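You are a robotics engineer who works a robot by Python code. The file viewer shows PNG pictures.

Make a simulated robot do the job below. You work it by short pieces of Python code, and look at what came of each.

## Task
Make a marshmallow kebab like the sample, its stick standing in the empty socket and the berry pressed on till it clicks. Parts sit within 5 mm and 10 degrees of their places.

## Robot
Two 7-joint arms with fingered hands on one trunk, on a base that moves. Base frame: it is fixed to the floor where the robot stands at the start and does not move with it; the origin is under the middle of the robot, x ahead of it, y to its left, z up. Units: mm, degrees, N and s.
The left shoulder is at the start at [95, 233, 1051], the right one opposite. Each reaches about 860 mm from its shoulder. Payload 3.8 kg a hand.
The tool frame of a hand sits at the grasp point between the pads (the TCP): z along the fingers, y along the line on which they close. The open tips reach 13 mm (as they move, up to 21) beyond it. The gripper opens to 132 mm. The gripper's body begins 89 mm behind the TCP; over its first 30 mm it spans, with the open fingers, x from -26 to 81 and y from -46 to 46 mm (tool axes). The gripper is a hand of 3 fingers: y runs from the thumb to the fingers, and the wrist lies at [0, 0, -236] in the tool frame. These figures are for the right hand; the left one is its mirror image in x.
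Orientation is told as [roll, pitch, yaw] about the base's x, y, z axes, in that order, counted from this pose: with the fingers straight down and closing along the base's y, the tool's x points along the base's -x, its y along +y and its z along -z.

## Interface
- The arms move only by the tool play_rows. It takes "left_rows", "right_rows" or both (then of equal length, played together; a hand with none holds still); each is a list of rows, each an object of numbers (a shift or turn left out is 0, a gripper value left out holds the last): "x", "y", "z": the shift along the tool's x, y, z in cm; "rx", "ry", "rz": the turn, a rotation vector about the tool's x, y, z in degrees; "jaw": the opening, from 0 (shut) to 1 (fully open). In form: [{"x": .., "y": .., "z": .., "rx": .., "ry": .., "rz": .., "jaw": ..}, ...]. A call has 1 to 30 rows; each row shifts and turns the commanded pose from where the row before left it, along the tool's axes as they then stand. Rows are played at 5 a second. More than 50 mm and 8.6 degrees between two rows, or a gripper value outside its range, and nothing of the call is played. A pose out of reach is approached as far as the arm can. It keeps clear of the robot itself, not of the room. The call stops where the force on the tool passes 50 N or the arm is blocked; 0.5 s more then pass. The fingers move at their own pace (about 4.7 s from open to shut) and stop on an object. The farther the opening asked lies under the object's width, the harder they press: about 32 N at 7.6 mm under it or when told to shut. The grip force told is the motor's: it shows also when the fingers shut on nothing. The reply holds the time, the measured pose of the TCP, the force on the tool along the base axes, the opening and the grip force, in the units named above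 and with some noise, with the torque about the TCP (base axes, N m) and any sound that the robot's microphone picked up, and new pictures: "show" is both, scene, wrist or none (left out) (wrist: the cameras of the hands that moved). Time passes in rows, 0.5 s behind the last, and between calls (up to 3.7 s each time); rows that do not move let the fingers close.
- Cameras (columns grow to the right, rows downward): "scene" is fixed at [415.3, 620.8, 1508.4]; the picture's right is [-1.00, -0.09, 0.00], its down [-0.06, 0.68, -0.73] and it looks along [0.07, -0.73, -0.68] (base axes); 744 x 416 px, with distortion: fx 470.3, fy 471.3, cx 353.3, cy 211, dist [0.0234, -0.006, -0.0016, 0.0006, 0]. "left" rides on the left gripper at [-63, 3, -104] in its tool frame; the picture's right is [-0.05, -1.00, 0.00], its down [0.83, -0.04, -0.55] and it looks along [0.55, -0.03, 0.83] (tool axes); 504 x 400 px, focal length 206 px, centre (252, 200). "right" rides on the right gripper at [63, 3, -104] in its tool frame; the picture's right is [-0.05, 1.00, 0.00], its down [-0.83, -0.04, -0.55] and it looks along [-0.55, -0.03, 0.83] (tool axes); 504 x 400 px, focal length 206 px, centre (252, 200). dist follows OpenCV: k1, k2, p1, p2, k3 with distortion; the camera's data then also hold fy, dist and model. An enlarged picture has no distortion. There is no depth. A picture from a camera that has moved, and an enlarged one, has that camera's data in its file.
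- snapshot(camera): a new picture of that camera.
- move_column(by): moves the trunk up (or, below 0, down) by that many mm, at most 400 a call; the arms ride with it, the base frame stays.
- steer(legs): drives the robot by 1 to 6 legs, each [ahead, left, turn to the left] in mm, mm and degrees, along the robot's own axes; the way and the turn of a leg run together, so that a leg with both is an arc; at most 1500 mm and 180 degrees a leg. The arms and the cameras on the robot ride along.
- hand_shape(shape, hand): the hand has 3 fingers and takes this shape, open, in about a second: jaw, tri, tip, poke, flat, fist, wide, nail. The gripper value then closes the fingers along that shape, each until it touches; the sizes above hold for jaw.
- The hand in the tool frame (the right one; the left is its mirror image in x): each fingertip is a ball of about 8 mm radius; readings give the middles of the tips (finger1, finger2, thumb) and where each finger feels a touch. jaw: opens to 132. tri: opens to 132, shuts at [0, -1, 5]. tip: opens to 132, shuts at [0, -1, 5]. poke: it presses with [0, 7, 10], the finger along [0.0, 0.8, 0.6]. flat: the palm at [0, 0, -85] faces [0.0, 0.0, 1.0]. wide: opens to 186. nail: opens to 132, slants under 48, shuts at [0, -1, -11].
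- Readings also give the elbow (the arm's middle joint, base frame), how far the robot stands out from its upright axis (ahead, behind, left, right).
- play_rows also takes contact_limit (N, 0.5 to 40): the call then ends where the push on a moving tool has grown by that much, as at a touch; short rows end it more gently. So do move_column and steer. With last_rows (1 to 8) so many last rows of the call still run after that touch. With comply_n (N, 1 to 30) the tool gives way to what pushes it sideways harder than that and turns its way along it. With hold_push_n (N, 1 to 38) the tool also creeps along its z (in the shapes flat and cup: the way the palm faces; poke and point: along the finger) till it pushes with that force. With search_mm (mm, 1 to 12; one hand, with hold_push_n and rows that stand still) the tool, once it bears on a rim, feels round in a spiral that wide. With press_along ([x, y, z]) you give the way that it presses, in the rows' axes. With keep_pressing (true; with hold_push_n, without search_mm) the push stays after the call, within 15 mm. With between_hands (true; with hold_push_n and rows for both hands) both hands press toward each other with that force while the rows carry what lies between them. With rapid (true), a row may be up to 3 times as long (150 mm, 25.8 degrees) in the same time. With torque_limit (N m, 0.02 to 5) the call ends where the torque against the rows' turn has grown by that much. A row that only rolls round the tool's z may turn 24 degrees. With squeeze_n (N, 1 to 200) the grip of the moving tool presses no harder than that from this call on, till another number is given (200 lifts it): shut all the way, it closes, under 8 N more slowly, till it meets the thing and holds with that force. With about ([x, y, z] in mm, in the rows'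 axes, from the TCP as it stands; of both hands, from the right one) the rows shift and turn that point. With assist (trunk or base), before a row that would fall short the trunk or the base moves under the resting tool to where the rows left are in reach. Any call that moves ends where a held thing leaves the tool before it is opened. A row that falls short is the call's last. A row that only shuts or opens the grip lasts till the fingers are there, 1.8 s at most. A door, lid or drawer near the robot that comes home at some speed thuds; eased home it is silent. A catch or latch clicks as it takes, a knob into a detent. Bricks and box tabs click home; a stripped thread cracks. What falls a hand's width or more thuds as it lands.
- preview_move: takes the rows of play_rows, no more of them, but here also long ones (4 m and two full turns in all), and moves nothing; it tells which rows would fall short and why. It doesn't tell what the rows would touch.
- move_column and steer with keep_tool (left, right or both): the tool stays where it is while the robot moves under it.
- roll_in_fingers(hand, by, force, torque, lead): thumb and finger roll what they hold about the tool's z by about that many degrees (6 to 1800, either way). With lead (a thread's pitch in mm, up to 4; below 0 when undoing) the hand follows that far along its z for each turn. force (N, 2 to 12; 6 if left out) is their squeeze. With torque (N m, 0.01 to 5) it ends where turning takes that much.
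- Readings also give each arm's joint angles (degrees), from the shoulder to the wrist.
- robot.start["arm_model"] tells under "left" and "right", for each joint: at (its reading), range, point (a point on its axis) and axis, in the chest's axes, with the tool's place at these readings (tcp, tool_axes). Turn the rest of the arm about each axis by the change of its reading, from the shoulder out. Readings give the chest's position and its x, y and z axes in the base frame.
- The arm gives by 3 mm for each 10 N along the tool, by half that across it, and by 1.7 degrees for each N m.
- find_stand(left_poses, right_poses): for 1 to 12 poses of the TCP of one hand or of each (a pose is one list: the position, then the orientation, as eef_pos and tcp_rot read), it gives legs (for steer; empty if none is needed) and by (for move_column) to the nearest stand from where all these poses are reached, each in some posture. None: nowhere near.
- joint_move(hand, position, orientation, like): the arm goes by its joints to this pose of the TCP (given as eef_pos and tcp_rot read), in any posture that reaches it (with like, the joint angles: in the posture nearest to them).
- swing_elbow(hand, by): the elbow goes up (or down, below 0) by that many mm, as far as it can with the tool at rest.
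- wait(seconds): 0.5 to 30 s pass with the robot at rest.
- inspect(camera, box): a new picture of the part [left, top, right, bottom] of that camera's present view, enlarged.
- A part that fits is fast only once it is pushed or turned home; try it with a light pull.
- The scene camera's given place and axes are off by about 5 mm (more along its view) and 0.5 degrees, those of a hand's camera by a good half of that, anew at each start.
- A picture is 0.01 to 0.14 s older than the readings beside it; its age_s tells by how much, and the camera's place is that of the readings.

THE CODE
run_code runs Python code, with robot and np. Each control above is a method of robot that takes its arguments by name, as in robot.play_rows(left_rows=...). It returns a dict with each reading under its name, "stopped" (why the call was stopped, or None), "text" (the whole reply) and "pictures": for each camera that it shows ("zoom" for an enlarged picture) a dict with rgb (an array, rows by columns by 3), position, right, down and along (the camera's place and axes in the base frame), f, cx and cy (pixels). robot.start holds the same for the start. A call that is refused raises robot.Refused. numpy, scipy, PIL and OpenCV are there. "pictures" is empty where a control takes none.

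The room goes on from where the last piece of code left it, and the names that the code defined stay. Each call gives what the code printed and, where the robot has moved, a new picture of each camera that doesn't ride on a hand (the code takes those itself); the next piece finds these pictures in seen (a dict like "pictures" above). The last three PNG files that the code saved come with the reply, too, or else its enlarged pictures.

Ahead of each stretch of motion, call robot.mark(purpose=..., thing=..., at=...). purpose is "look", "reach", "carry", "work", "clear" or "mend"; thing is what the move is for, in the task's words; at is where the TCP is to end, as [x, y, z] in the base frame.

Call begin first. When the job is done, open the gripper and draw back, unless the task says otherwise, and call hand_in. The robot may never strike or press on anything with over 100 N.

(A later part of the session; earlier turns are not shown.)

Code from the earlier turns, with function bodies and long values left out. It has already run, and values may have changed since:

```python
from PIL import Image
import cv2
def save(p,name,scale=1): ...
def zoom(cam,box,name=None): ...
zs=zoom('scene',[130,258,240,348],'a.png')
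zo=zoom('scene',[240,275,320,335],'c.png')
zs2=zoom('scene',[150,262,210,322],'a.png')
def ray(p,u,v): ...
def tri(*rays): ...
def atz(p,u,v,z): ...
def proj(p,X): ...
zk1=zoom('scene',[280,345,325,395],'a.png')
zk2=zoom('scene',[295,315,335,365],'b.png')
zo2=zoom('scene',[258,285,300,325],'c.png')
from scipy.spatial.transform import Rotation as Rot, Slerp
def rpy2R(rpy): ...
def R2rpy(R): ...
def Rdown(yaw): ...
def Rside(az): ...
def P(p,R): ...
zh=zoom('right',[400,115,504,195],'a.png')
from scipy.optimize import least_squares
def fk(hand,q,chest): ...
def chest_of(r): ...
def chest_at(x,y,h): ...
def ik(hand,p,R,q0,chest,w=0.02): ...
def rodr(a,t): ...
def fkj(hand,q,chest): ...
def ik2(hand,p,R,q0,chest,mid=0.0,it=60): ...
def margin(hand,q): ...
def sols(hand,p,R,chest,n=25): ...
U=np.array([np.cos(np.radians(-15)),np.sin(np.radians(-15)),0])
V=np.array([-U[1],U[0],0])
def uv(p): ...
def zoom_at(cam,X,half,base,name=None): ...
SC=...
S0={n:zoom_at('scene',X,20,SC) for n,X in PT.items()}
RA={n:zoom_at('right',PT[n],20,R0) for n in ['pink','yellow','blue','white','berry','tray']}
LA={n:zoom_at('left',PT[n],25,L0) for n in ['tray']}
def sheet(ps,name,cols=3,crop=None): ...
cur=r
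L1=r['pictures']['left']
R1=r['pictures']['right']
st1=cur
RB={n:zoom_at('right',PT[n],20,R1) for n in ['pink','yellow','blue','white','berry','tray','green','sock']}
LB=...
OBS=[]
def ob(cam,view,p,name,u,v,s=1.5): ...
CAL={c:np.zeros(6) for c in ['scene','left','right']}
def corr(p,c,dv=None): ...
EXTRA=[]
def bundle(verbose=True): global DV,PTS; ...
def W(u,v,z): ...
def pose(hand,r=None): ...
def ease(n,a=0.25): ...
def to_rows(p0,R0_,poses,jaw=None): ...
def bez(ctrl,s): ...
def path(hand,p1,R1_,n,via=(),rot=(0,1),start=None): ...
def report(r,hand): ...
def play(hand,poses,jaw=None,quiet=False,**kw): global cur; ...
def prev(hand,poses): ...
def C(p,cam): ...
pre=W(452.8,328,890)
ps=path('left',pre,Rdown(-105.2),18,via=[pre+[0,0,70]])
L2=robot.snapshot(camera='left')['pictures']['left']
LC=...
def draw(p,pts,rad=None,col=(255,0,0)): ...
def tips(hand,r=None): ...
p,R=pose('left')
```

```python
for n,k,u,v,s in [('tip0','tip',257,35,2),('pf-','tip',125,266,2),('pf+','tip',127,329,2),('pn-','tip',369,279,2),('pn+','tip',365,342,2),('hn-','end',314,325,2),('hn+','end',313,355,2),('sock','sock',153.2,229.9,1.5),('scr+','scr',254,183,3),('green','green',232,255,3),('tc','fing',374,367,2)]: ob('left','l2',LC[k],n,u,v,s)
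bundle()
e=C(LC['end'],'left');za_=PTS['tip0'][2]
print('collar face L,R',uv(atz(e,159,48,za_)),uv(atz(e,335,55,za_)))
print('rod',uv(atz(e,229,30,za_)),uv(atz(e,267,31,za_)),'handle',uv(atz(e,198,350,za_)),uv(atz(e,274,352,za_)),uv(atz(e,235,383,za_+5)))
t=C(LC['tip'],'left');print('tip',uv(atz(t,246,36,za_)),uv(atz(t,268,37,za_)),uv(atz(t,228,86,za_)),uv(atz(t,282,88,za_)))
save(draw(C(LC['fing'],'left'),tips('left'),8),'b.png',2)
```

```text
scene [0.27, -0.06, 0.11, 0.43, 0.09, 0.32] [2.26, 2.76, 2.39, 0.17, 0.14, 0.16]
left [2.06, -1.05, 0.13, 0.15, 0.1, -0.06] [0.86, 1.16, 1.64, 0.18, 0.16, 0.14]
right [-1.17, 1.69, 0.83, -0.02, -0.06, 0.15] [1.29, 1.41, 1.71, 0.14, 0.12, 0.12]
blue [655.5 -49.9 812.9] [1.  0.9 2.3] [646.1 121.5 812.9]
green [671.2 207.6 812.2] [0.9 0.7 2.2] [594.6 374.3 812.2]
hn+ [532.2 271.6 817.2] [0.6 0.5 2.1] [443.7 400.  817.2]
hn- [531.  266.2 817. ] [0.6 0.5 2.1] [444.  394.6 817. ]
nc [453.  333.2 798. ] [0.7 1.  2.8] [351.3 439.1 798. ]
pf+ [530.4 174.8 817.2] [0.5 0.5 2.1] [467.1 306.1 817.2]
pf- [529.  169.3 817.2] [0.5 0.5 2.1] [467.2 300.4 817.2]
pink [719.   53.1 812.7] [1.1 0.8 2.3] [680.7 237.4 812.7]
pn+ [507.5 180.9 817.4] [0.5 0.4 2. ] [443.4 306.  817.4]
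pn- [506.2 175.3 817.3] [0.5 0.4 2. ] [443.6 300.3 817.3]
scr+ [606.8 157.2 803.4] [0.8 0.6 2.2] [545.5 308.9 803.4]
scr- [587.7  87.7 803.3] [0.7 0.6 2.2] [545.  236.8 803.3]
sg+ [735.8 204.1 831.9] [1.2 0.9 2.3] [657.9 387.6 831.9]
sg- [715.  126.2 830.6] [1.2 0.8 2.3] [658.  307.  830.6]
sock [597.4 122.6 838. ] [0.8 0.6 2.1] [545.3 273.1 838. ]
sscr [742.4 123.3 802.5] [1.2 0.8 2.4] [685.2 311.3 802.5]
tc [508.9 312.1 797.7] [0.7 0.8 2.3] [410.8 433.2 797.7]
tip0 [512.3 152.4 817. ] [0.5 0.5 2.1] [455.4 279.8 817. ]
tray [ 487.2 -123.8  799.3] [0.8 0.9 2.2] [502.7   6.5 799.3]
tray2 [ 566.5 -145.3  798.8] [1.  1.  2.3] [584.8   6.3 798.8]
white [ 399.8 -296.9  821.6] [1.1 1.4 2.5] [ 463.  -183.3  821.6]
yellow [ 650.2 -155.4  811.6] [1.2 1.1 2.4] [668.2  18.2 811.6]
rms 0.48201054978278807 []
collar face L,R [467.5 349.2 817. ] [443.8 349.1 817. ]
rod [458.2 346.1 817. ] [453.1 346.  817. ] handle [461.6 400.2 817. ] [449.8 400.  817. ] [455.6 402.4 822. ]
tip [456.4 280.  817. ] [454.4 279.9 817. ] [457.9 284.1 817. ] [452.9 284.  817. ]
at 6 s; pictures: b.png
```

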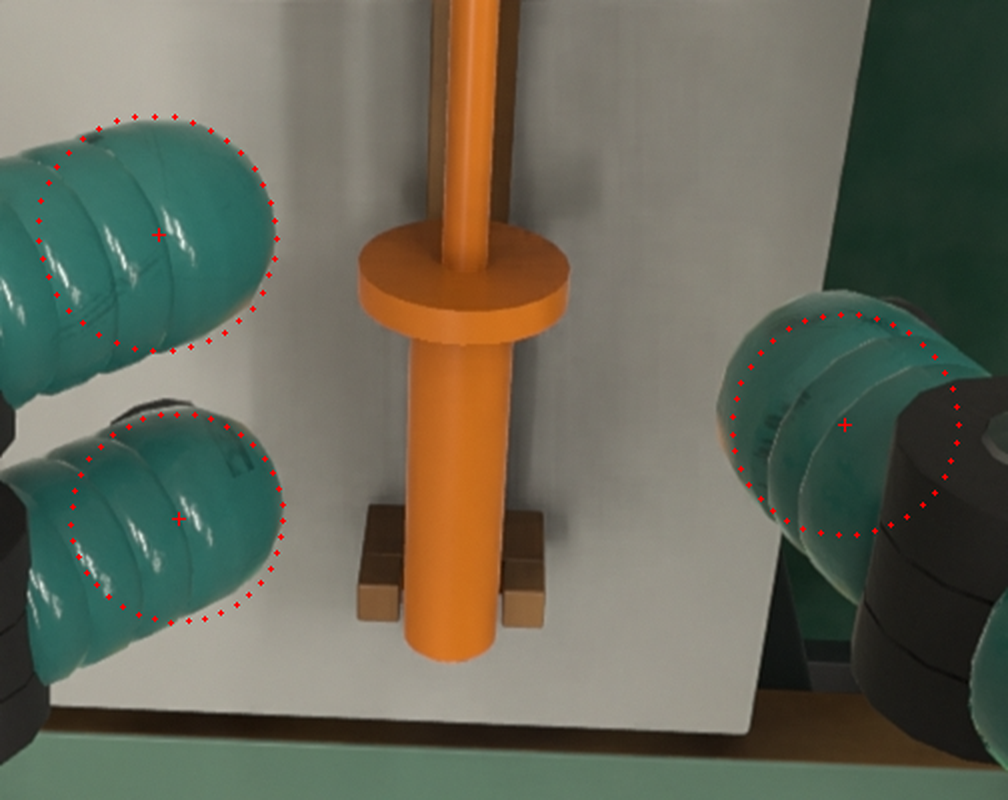

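```python
def crop(p,box,sc):
    im=Image.fromarray(np.asarray(p['rgb']).astype(np.uint8)).crop(box);im=im.resize((im.width*sc,im.height*sc),Image.BICUBIC)
    q=dict(p);q['rgb']=np.array(im);q['f']=p['f']*sc;q['cx']=(p['cx']-box[0])*sc;q['cy']=(p['cy']-box[1])*sc;return q
RF=dict(th=zoom('right',[90,165,166,225]),fi=zoom('right',[335,140,423,210]))
LF=dict(fi=crop(L1,(80,140,164,215),6),th=crop(L1,(335,165,419,240),6))
sheet([draw(C(RF['th'],'right'),tips('right'),8),draw(C(RF['fi'],'right'),tips('right'),8),draw(C(LF['fi'],'left'),tips('left',st1),8),draw(C(LF['th'],'left'),tips('left',st1),8)],'a.png',2)
```

```text
at 6 s; pictures: a.png
```

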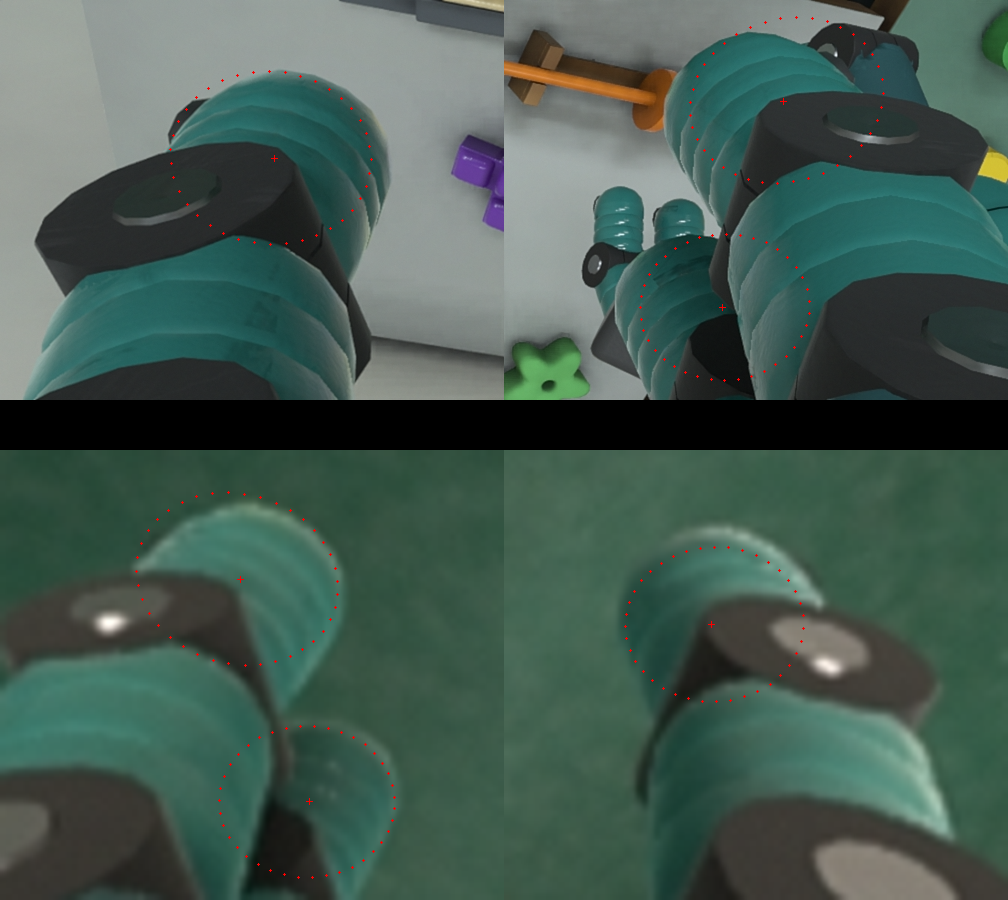

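```python
g=W(456.0,327.7,821.3)
robot.mark(purpose='reach',thing='stick',at=g.tolist())
play('left',path('left',g,Rdown(-105.1),7,via=[g+[0,0,40]]))
print(uv(pose('left')[0]))
L3=zoom('left',[170,110,330,237],'a.png');st3=cur
save(draw(C(L3,'left'),[PTS[n] for n in ['tip0','pf-','pf+','pn-','pn+','hn-','hn+']]),'a.png',2)
```

```text
stopped: None
clock: 7.6
left_eef_pos: [525.4, 198.8, 821.6]
left_tcp_rot: [-0.3, -0.1, -105.1]
left_ft_force: [1.0, 0.5, 1.0]
left_moment: [0.0, 0.01, -0.03]
left_gripper_width: 30.8
left_grasp_force: 0.0
left_shape: jaw
left_fingertips: [[-11.9, 23.8, 5.7], [12.3, 24.0, 6.7], [-0.4, -25.1, 3.6]]
left_joint angles: [112.4, 47.9, -70.5, 109.1, -88.6, 92.2, -109.0]
left_elbow: [475.8, 492.0, 1046.9]
left joints allow a turn about the tool's z of: [60.0, -280.0]
chest position: [121.8, 158.9, 1039.0]
[456.  328.  821.6]
at 8 s; pictures: scene, a.png
```

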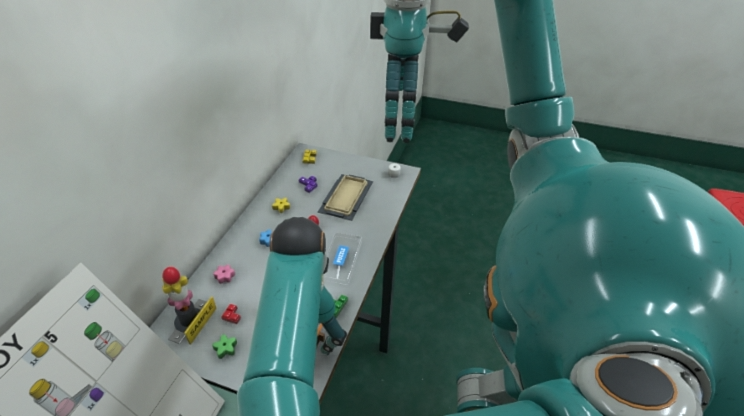

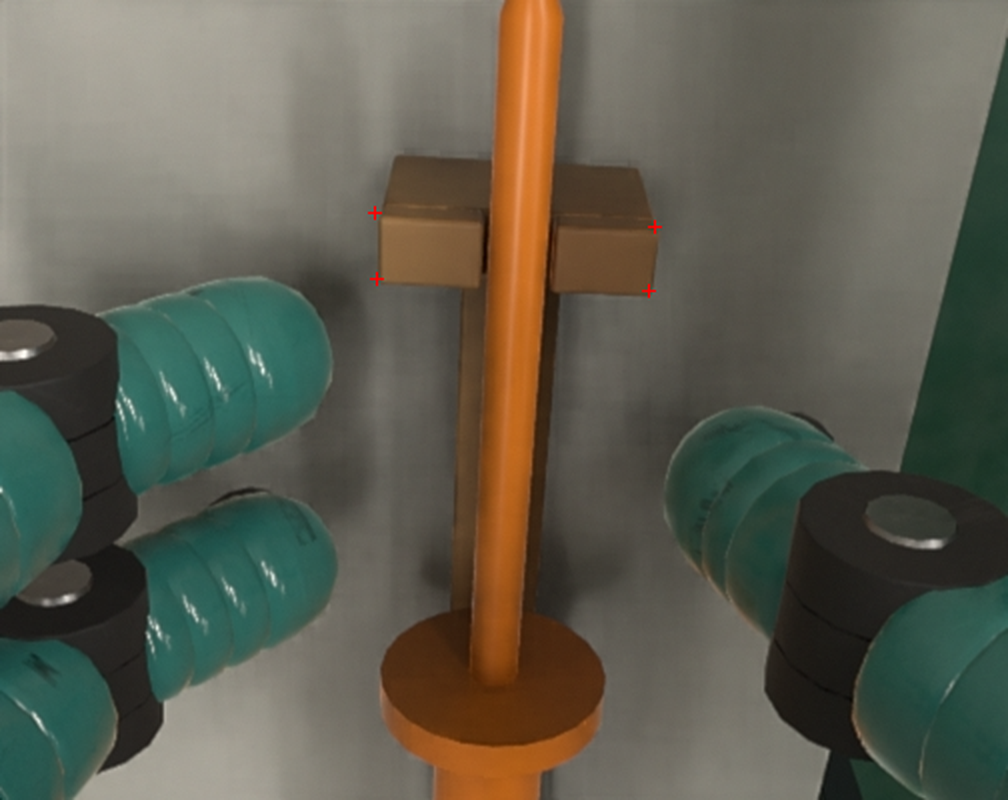

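```python
cur=robot.play_rows(left_rows=[{'jaw':0}],squeeze_n=14);report(cur,'left')
L4=zoom('left',[170,110,330,237]);save(L4,'a.png',2)
```

```text
stopped: None
clock: 9.1
left_eef_pos: [525.6, 198.9, 821.6]
left_tcp_rot: [-0.3, -0.1, -105.1]
left_ft_force: [0.8, 0.8, -0.9]
left_mean force: [0.08, 0.0, -0.09]
left_moment: [0.03, 0.03, 0.03]
left_gripper_width: 2.3
left_grasp_force: 13.8
left_shape: jaw
left_fingertips: [[-12.1, 7.3, 4.6], [12.4, 7.1, 5.2], [0.8, -8.7, 3.2]]
left_touch: [[-10.0, 1.6, 2.1], [11.6, 1.9, 2.9], [-0.3, -3.2, 1.7]]
left_joint angles: [112.4, 47.9, -70.5, 109.1, -88.6, 92.2, -109.0]
left_elbow: [475.8, 492.0, 1046.9]
left joints allow a turn about the tool's z of: [60.0, -280.0]
chest position: [121.9, 158.9, 1039.0]
at 9 s; pictures: scene, a.png
```

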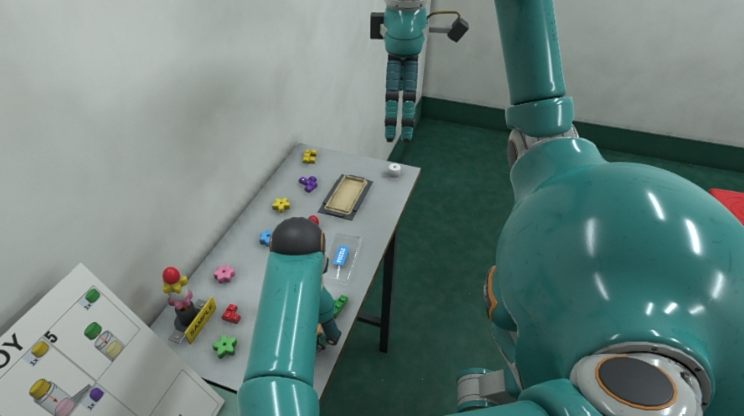

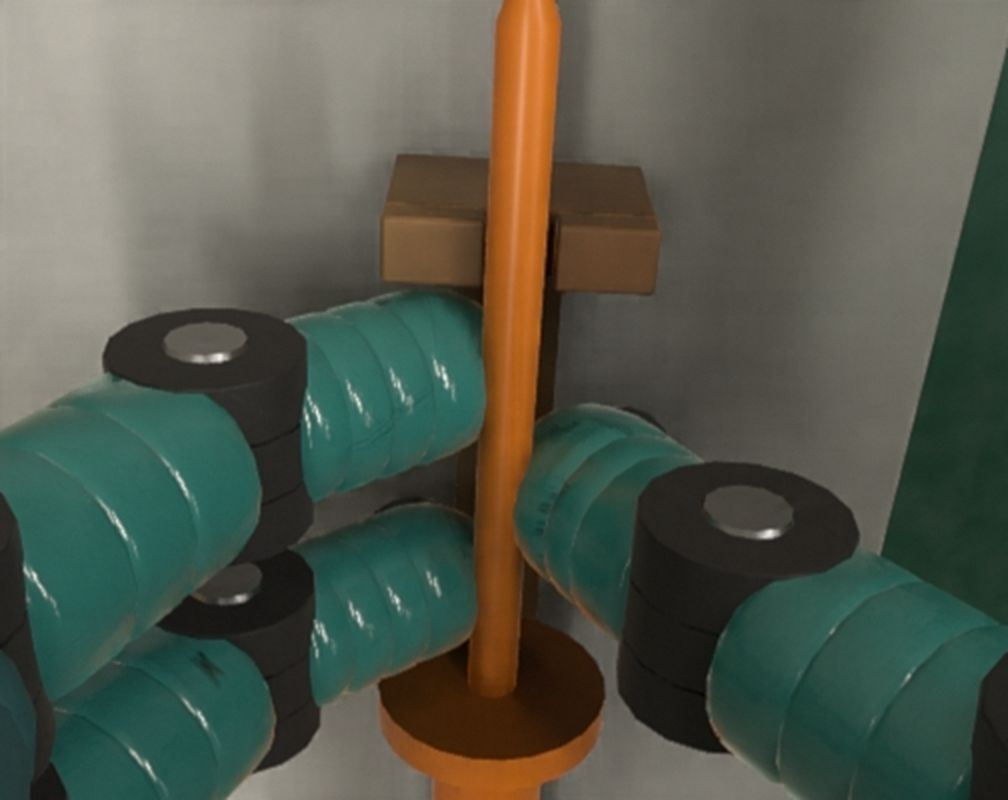

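```python
SOCK=PTS['sock'].copy()
Rs=Rside(-75);hend=np.array([75.5,-0.7,2.3])
tgt=SOCK+[0,0,16]-Rs@hend
p0=pose('left')[0]
ps=path('left',tgt,Rs,22,via=[p0+[0,0,100],p0+[0,0,125]],rot=(0.2,1))
prev('left',ps)
def sim(hand,ps,pt=None,every=2):
    q=np.array(cur[hand+'_joint angles']);ch=chest_of(cur)
    for i,(p,R) in enumerate(ps):
        q,e,pts=ik2(hand,p,R,q,ch)
        if i%every==every-1 or i==len(ps)-1:print(i,q,round(e,1),'elbow',uv(pts[3]),'tcp',uv(p),uv(p+R@pt) if pt is not None else '')
sim('left',ps,hend)
rows=to_rows(*pose('left'),ps);print(max(np.linalg.norm([r['rx'],r['ry'],r['rz']]) for r in rows))
```

```text
every row is in reach
left fingertips at the last pose, as now bent (base frame): [[604.0, 122.0, 942.0], [605.0, 122.0, 918.0], [589.0, 120.0, 930.0]]
1 [ 112.7   48.2  -70.2  109.2  -88.1   92.5 -109. ] 0.0 elbow [ 332.9  600.2 1048.5] tcp [456.2 328.2 825.9] [455.6 403.7 823.5]
3 [ 113.9   48.5  -69.4  109.1  -86.6   93.5 -109.1] 0.0 elbow [ 333.   599.8 1055.4] tcp [456.2 328.1 838.7] [455.7 403.6 836.3]
5 [ 115.8   48.8  -68.   108.5  -84.3   95.2 -109.2] 0.0 elbow [ 333.   598.6 1066.9] tcp [456.5 328.  860.1] [455.9 403.5 857.7]
7 [ 111.2   56.9  -60.9  113.4  -81.8   86.3 -109.2] 0.0 elbow [ 302.6  639.2 1060.3] tcp [457.6 327.3 883.6] [453.1 400.1 864.2]
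9 [ 105.    63.8  -54.1  117.   -79.    75.7 -110.2] 0.0 elbow [ 269.4  671.9 1048.8] tcp [461.6 325.  906.7] [454.4 391.  870.7]
11 [  97.6   68.1  -48.3  118.7  -76.7   63.7 -111.9] 0.0 elbow [ 241.8  692.7 1031.4] tcp [472.9 318.2 925.8] [464.6 373.7 875.2]
13 [  88.9   68.8  -44.2  119.   -76.2   50.3 -114.4] 0.0 elbow [ 223.8  701.9 1003.2] tcp [491.7 307.  933.6] [483.9 348.9 871.2]
15 [  79.7   66.2  -41.2  118.3  -76.    36.9 -118.5] 0.0 elbow [212.1 701.2 963.8] tcp [511.9 295.  934.1] [506.1 320.9 863.4]
17 [  71.4   60.2  -38.3  116.2  -74.1   26.6 -125.6] 0.0 elbow [205.2 688.4 915.6] tcp [530.2 284.1 932. ] [527.5 294.4 857.2]
19 [  66.2   54.3  -35.4  114.1  -71.5   22.8 -132.6] 0.0 elbow [200.9 671.1 878.3] tcp [541.1 277.6 930.1] [540.8 278.4 854.6]
21 [  64.4   51.8  -34.1  113.2  -70.4   22.1 -135.3] 0.0 elbow [199.1 662.9 864.2] tcp [544.8 275.4 929.5] [545.3 273.1 854. ]
7.090199643293869
at 9 s; pictures: scene
```

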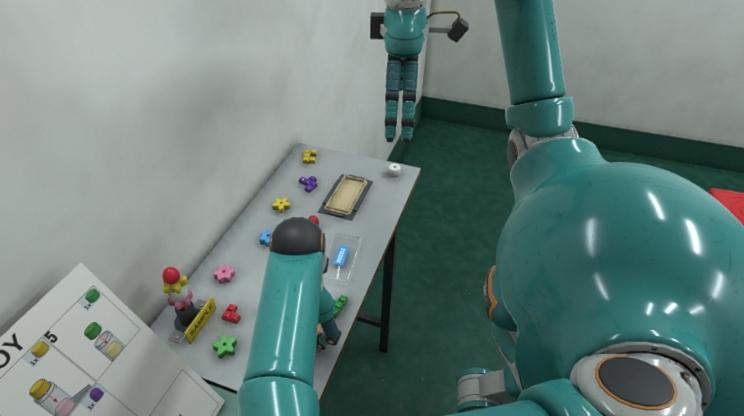

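```python
robot.mark(purpose='carry',thing='stick',at=(tgt-[0,0,52]).tolist())
play('left',ps);st5=cur
L5=robot.snapshot(camera='left')['pictures']['left'];save(L5,'a.png',2)
R5=zoom_at('right',SOCK+[0,0,45],45,R1);S5=zoom_at('scene',SOCK+[0,0,60],55,SC)
save(R5,'b.png',2);save(S5,'c.png',2)
```

```text
stopped: None
clock: 13.9
left_eef_pos: [596.0, 125.6, 930.1]
left_tcp_rot: [172.9, -89.8, 112.1]
left_ft_force: [0.5, 0.0, -0.8]
left_moment: [0.01, 0.0, 0.01]
left_gripper_width: 1.2
left_grasp_force: 13.6
left_shape: jaw
left_fingertips: [[-12.1, 7.3, 4.6], [12.4, 7.1, 5.2], [0.3, -8.5, 2.7]]
left_touch: [[-11.0, 2.4, 2.8], [11.5, 2.6, 2.0], [0.1, -1.4, 1.0]]
left_joint angles: [64.1, 51.6, -34.2, 113.5, -71.0, 21.7, -135.1]
left_elbow: [361.3, 589.5, 864.1]
left joints allow a turn about the tool's z of: [40.0, -360.0]
chest position: [121.8, 158.9, 1039.5]
at 14 s; pictures: scene, a.png, b.png, c.png
```

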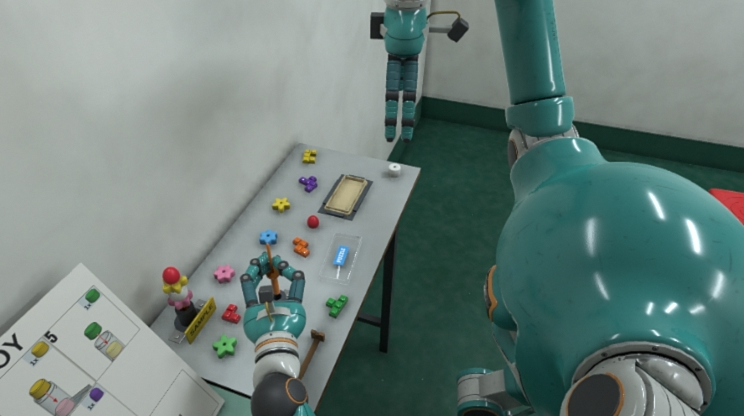

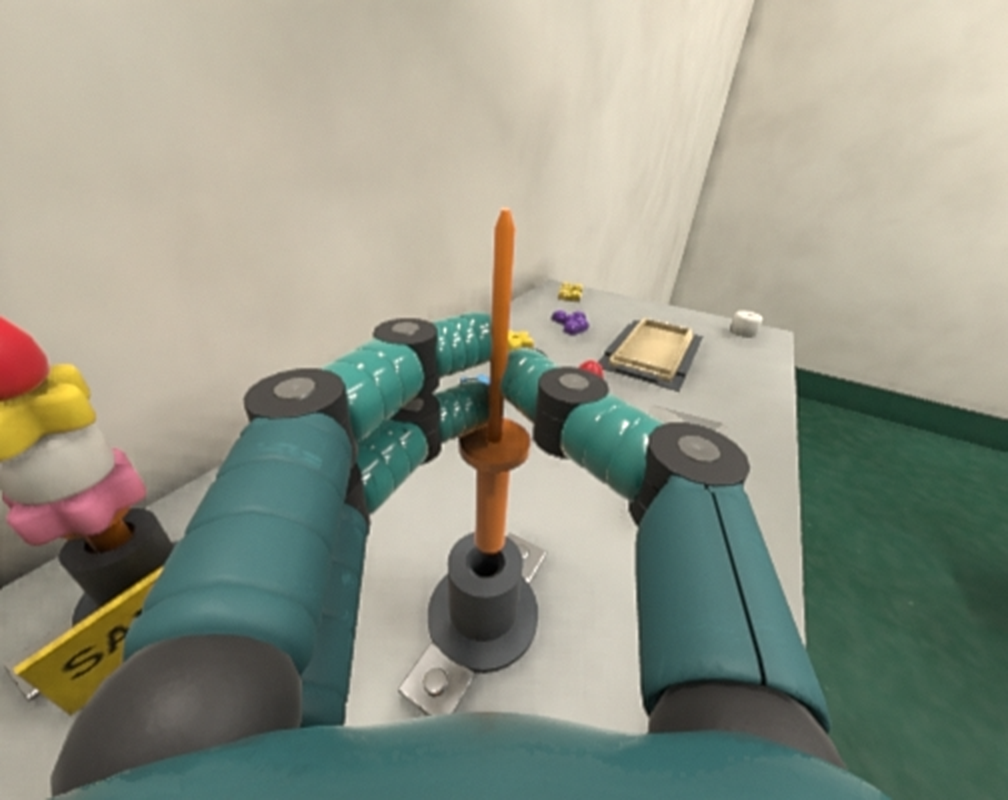

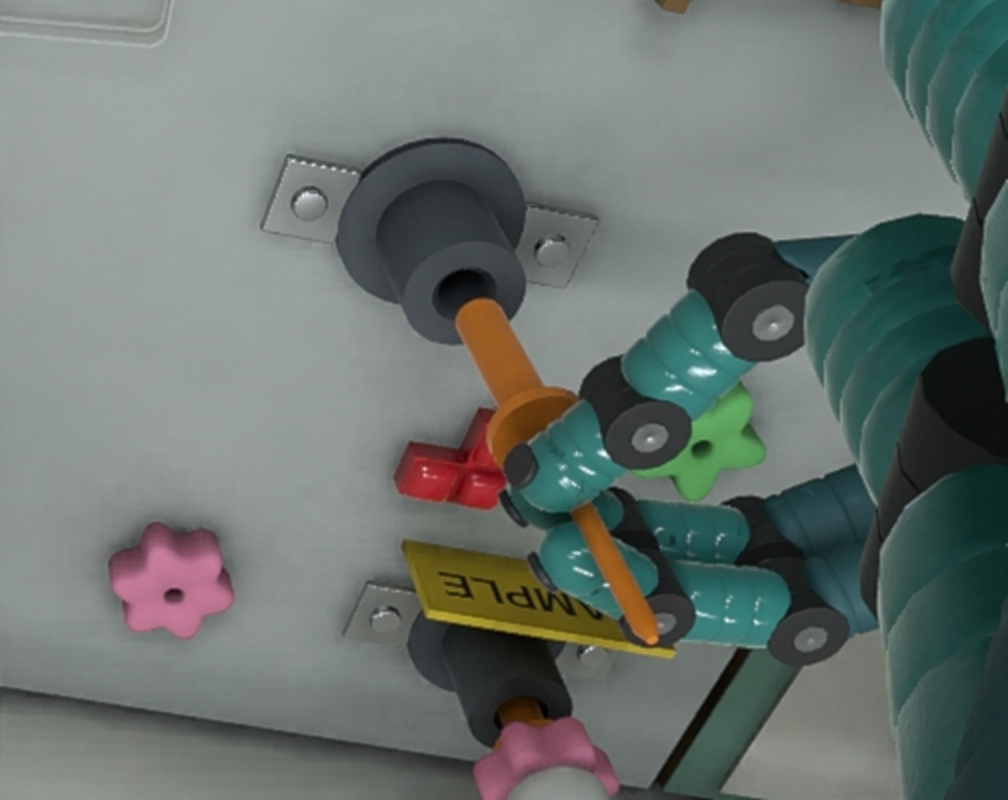

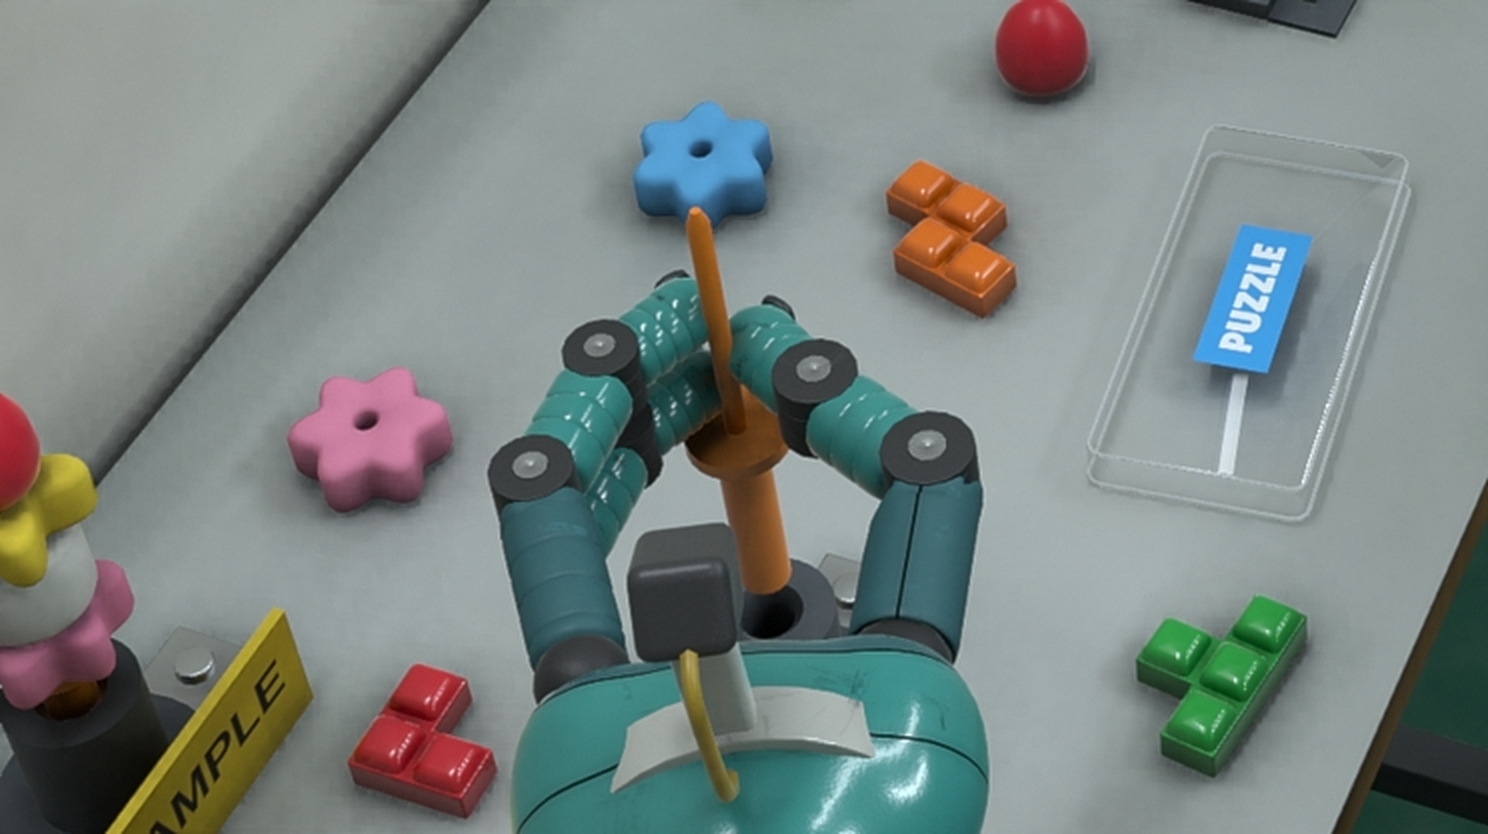

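```python
LD=dict(sock=zoom('left',[212,252,276,303]),tip=zoom('left',[226,90,278,131]),scr=zoom('left',[190,318,246,362]),tray=zoom('left',[290,140,390,219]),col=zoom('left',[218,200,278,248]))
RD5=dict(end=zoom_at('right',SOCK+[0,0,20],16,R1),tip=zoom_at('right',SOCK+[0,0,138],16,R1))
SD=dict(tip=zoom_at('scene',SOCK+[0,0,138],16,C(SC,'scene')),end=zoom_at('scene',SOCK+[0,0,15],16,C(SC,'scene')))
LD['sample']=zoom('left',[0,150,160,277])
sheet(list(LD.values()),'a.png',3);sheet(list(RD5.values())+list(SD.values()),'b.png',2)
```

```text
at 14 s; pictures: a.png, b.png
```

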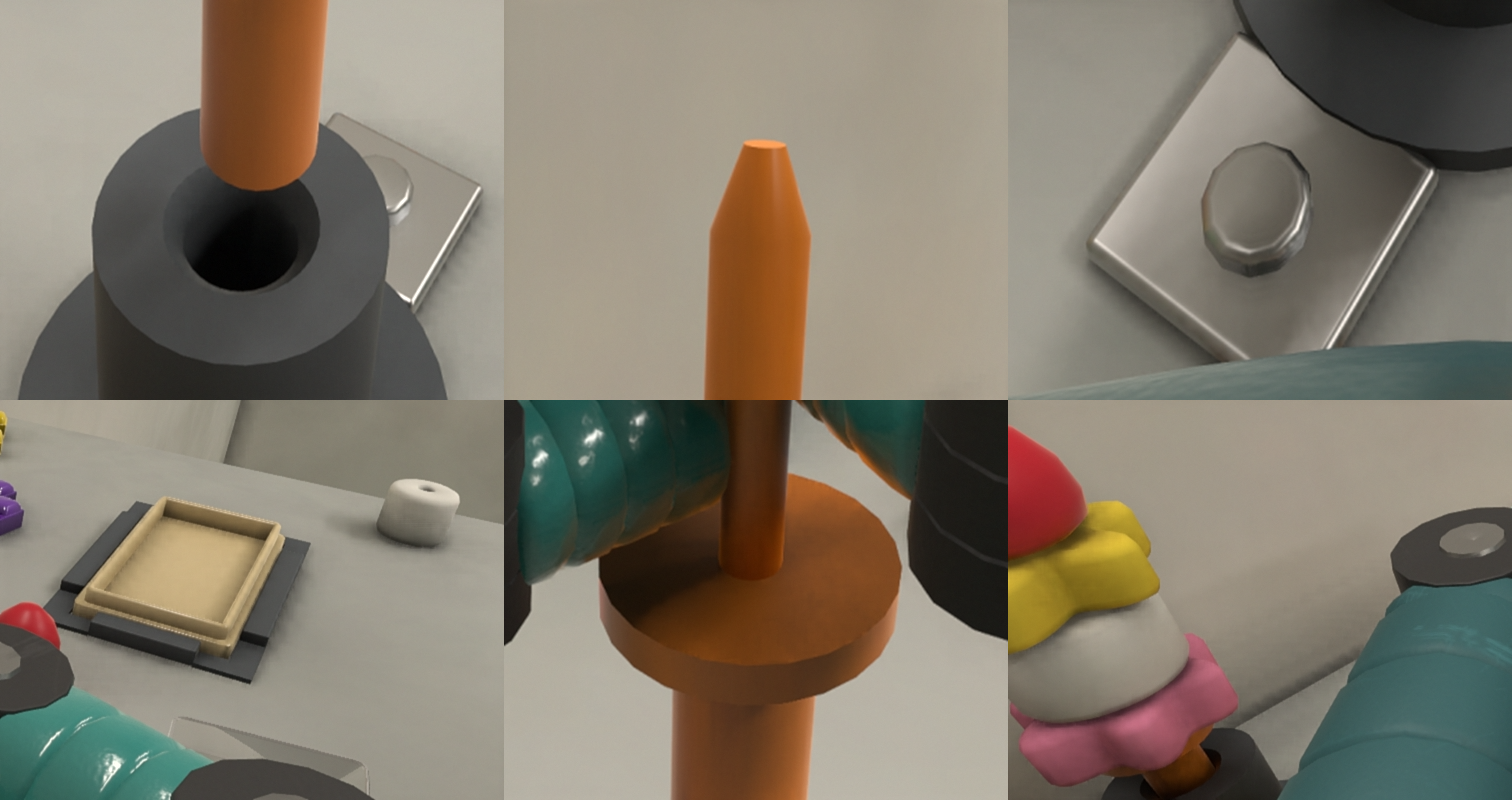

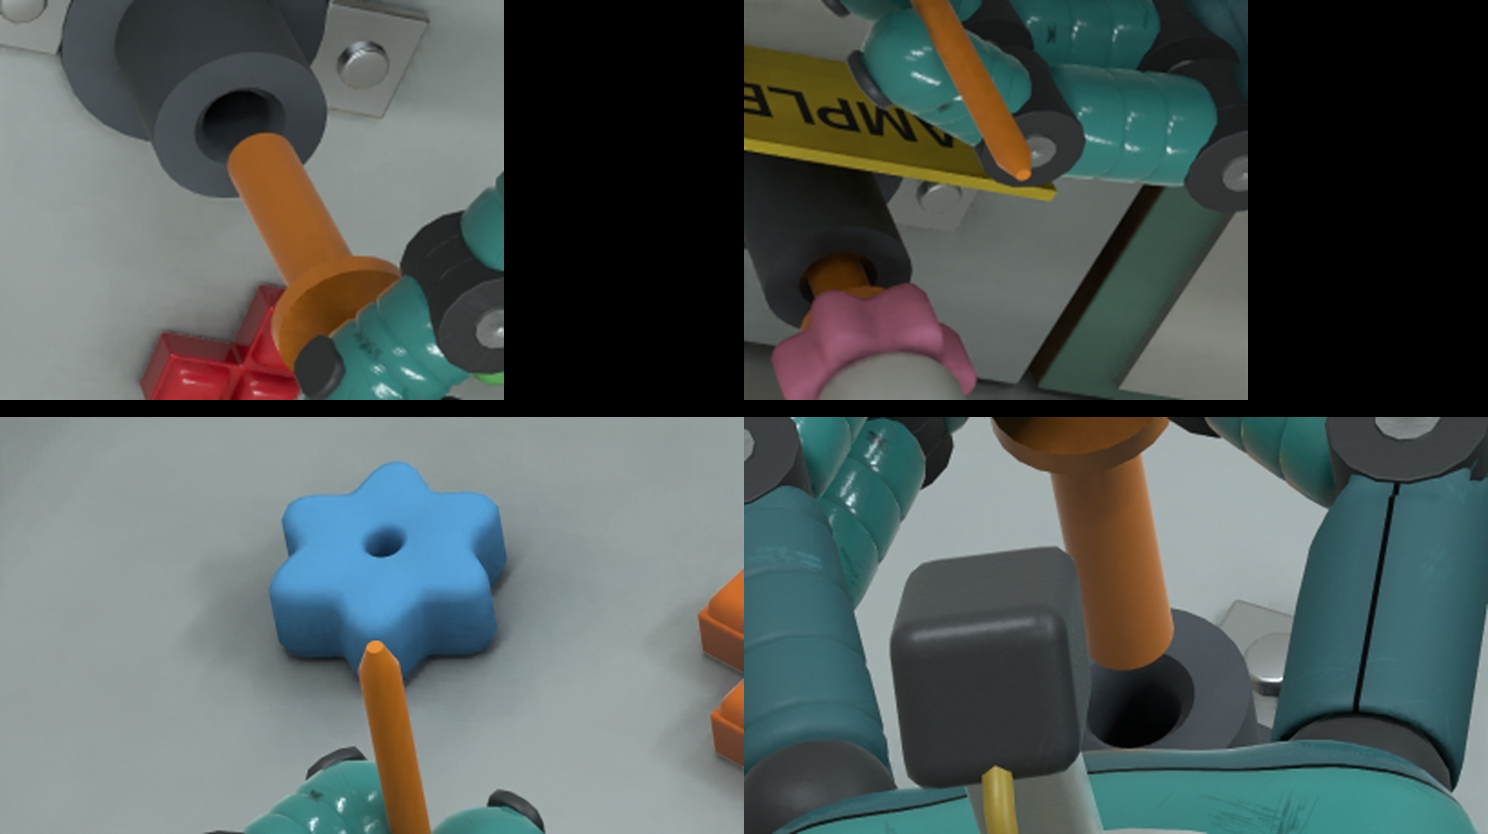

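```python
for n,k,u,v,s in [('sock','sock',241.7,221.7,1.5),('end5','sock',258.5,142,3),('tip5','tip',261,144.5,1.5),('scr+','scr',247,199,3),('tray','tray',251,280,1.5),('white','tray',428,89,1.5)]: ob('left','l5',LD[k],n,u,v,s)
for n,k,u,v,s in [('tip5','tip',280,174,1.5),('end5','end',266,167,3),('sock','end',240.5,124,1.5),('scr+','end',363,67,2)]: ob('right','r5',RD5[k],n,u,v,s)
ob('scene','s',SD['tip'],'tip5',375,231);ob('scene','s',SD['end'],'end5',385,213,3)
for n,u,v in [('pf-',381,216),('pf+',381,283),('pn-',658,229),('pn+',653,295)]: ob('left','l3',L3,n,u/2,v/2,1.2)
bundle()
print(PTS['tip5']-PTS['end5'],PTS['sock']-PTS['end5'])
```

```text
scene [3.75, 1.73, 0.77, 0.63, -0.09, 0.53] [1.35, 1.87, 1.84, 0.12, 0.08, 0.1]
left [2.46, 0.44, -2.13, 0.05, 0.08, -0.16] [0.58, 0.43, 0.33, 0.12, 0.08, 0.09]
right [-0.31, 2.49, -1.54, -0.15, -0.04, 0.13] [0.99, 0.93, 0.88, 0.11, 0.1, 0.09]
blue [654.5 -49.  817.2] [0.7 0.7 0.8] [644.9 122.1 817.2]
end5 [595.  124.  857.3] [0.6 0.5 0.8] [542.7 273.8 857.3]
green [670.  207.8 816.3] [0.8 0.4 0.7] [593.4 374.1 816.3]
hn+ [531.5 271.7 820.7] [0.5 0.4 0.7] [443.1 400.  820.7]
hn- [530.4 266.3 820.5] [0.5 0.4 0.7] [443.4 394.5 820.5]
nc [452.5 333.1 801.5] [0.7 0.9 2. ] [350.8 438.8 801.5]
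pf+ [529.9 175.2 820.7] [0.5 0.3 0.6] [466.5 306.3 820.7]
pf- [528.5 169.6 820.5] [0.5 0.3 0.6] [466.6 300.6 820.5]
pink [717.7  53.8 817.2] [0.8 0.6 0.8] [679.3 237.7 817.2]
pn+ [507.1 181.2 820.8] [0.4 0.3 0.6] [442.9 306.3 820.8]
pn- [505.7 175.6 820.6] [0.4 0.3 0.6] [443.1 300.5 820.6]
scr+ [606.  157.7 807.1] [0.6 0.3 0.7] [544.6 309.2 807.1]
scr- [587.   88.2 807.1] [0.6 0.5 0.7] [544.2 237.1 807.1]
sg+ [734.3 204.2 836.2] [1.  0.6 0.9] [656.4 387.3 836.2]
sg- [713.6 126.7 834.8] [1.  0.6 1. ] [656.5 307.  834.8]
sock [596.5 123.2 841.8] [0.6 0.4 0.6] [544.2 273.4 841.8]
sscr [741.  123.7 807.1] [0.9 0.6 0.8] [683.7 311.3 807.1]
tc [508.3 312.  801.4] [0.6 0.7 1.1] [410.2 433.  801.4]
tip0 [511.8 152.8 820.4] [0.4 0.3 0.7] [454.8 280.1 820.4]
tip5 [594.8 125.5 977.9] [0.6 0.5 0.4] [542.1 275.2 977.9]
tray [ 486.9 -122.8  803. ] [0.5 0.7 0.8] [502.1   7.4 803. ]
tray2 [ 565.9 -144.2  802.9] [0.6 0.8 0.9] [584.    7.2 802.9]
white [ 399.7 -295.6  825. ] [0.6 1.1 1.1] [ 462.6 -182.1  825. ]
yellow [ 649.2 -154.2  816. ] [0.7 0.9 0.9] [666.9  19.1 816. ]
rms 0.4974500406391212 []
[ -0.2   1.5 120.6] [  1.4  -0.8 -15.5]
at 14 s; pictures: none, as the robot has not moved
```

```python
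SOCK=PTS['sock'].copy()
p,R=pose('left');he=R.T@(PTS['end5']-p);ax=PTS['tip5']-PTS['end5'];ax/=np.linalg.norm(ax)
Rn=Rot.from_rotvec(np.cross(ax,[0,0,1])).as_matrix()@R
hs=[11,6,1,-4,-9,-14,-19,-24,-28,-31]+list(np.arange(-32.5,-43,-1.3))
ps=[(SOCK+[0,0,h+1]-Rn@he,Rn) for h in hs]
robot.mark(purpose='carry',thing='stick',at=(SOCK+[0,0,-35]-Rn@he).tolist())
play('left',ps,contact_limit=4)
p,R=pose('left');print('butt',p+R@he-SOCK)
L6=zoom('left',[150,90,400,290]);save(L6,'a.png',2)
R6=zoom_at('right',SOCK+[0,0,30],35,R1);save(R6,'b.png',2)
```

```text
stopped: stopped in row 17 (left hand): the force on the tool changed by as much as was asked; the commanded pose now lies on the row's line, as far along as the tool got
clock: 17.9
left_eef_pos: [597.6, 121.5, 879.5]
left_tcp_rot: [14.3, -89.3, -89.3]
left_ft_force: [-0.4, -0.1, 2.1]
left_moment: [-0.01, 0.0, -0.02]
left_gripper_width: 1.2
left_grasp_force: 14.0
left_shape: jaw
left_fingertips: [[-12.1, 7.3, 4.6], [12.4, 7.1, 5.2], [0.3, -8.5, 2.7]]
left_touch: [[-12.4, 1.6, 0.8], [12.5, 1.8, 2.5], [0.3, -1.9, 1.1]]
left_joint angles: [58.6, 46.2, -32.6, 109.2, -69.2, 25.3, -145.0]
left_elbow: [341.5, 573.9, 830.5]
left joints allow a turn about the tool's z of: [30.0, -360.0]
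chest position: [121.6, 158.9, 1039.5]
stopped in row 17 (left hand): the force on the tool changed by as much as was asked; the commanded pose now lies on the row's line, as far along as the tool got
butt [  0.1  -2.2 -35.1]
at 18 s; pictures: scene, a.png, b.png
```

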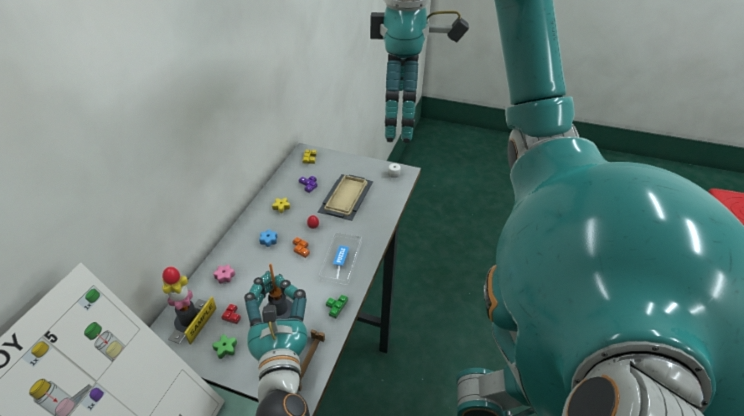

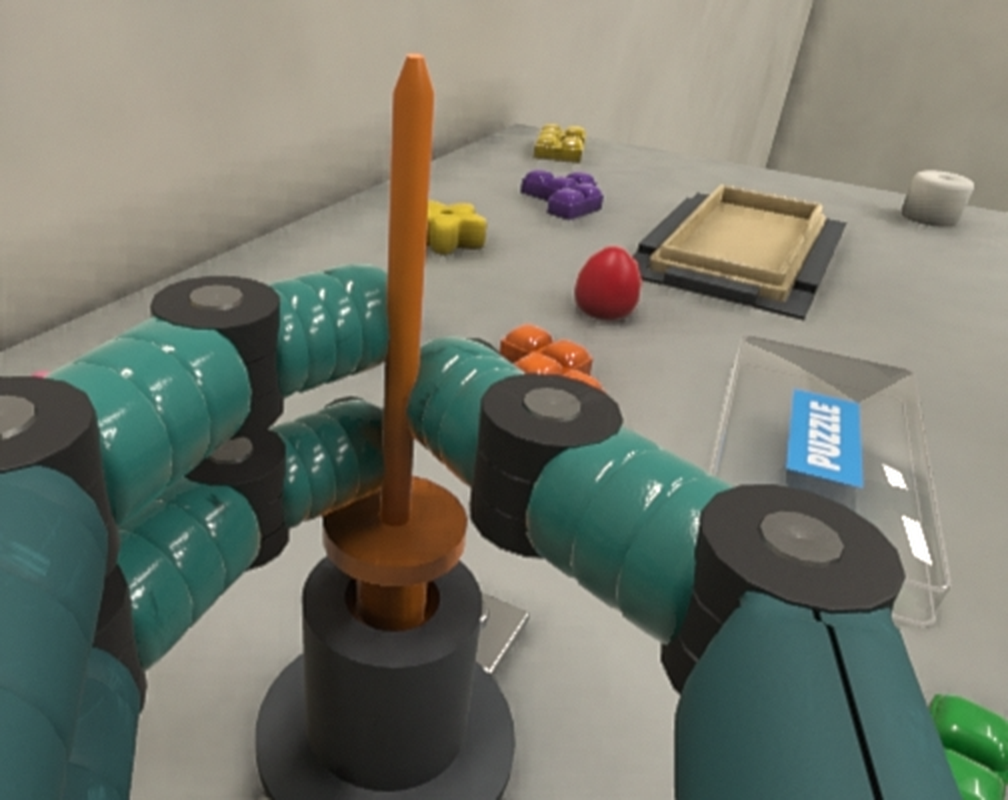

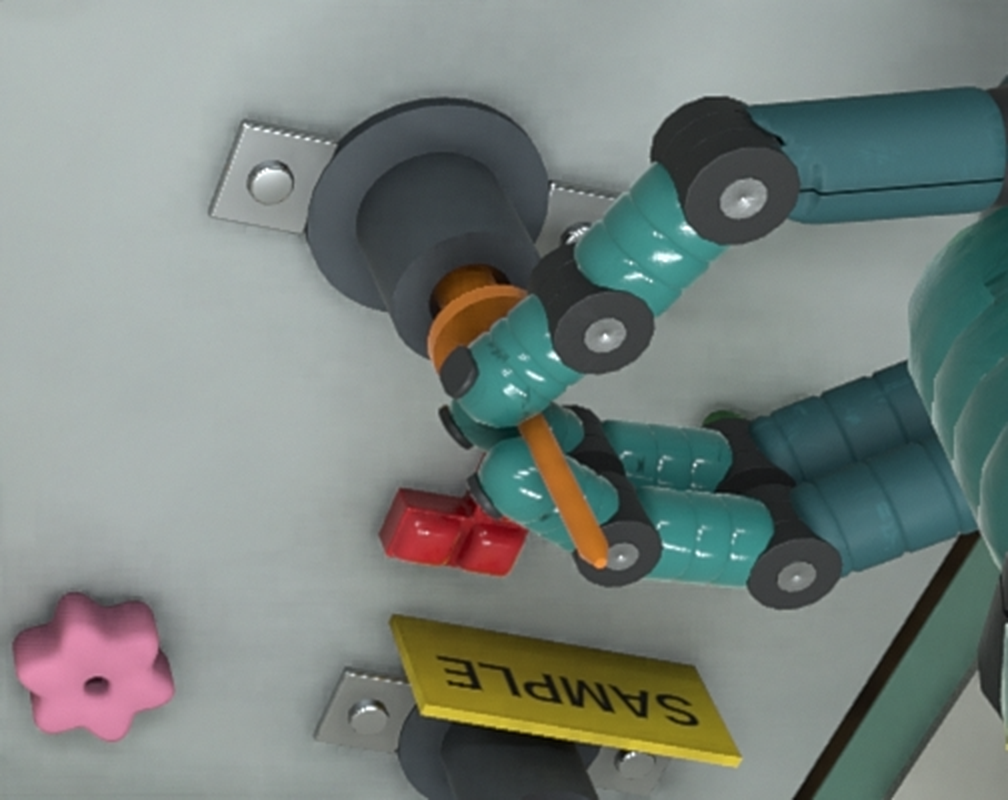

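```python
p,R=pose('left');st6=cur
park=p-Rs[:,2]*135+[0,0,25]
ps=[(p,R)]*4+path('left',park,Rs,8,via=[p-Rs[:,2]*60])
prev('left',ps)
robot.mark(purpose='clear',thing='stick',at=park.tolist())
play('left',ps,jaw=45/132);st7=cur
L7=robot.snapshot(camera='left')['pictures']['left'];save(L7,'a.png',2)
TIP=SOCK+[0,0,86]
E=dict(l=zoom_at('left',TIP,25,C(L7,'left')),r=zoom_at('right',TIP,16,C(R1,'right')),lc=zoom_at('left',SOCK+[0,0,10],25,C(L7,'left')),rc=zoom_at('right',SOCK+[0,0,15],16,C(R1,'right')),s=zoom_at('scene',TIP,16,C(SC,'scene')),sc=zoom_at('scene',SOCK+[0,0,15],16,C(SC,'scene')))
sheet(list(E.values()),'b.png',2)
SAMP=W(683.7,347.3,0)
E['samp']=zoom_at('left',SAMP+[0,0,885],75,C(L7,'left'));save(E['samp'],'c.png',2)
```

```text
every row is in reach
left fingertips at the last pose, as now bent (base frame): [[571.0, 251.0, 916.0], [571.0, 251.0, 892.0], [556.0, 249.0, 904.0]]
stopped: None
clock: 21.6
left_eef_pos: [562.8, 255.0, 904.6]
left_tcp_rot: [16.5, -89.7, -91.3]
left_ft_force: [0.5, 0.4, -0.1]
left_moment: [0.0, -0.01, 0.02]
left_gripper_width: 45.6
left_grasp_force: 0.0
left_shape: jaw
left_fingertips: [[-12.7, 30.5, 5.0], [11.7, 30.2, 4.2], [-0.1, -30.6, 4.5]]
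left_joint angles: [39.5, 55.9, -8.8, 116.4, -53.3, 39.7, -154.0]
left_elbow: [255.3, 641.9, 837.4]
left joints allow a turn about the tool's z of: [30.0, -360.0]
chest position: [121.8, 158.9, 1039.5]
at 22 s; pictures: scene, a.png, b.png, c.png
```

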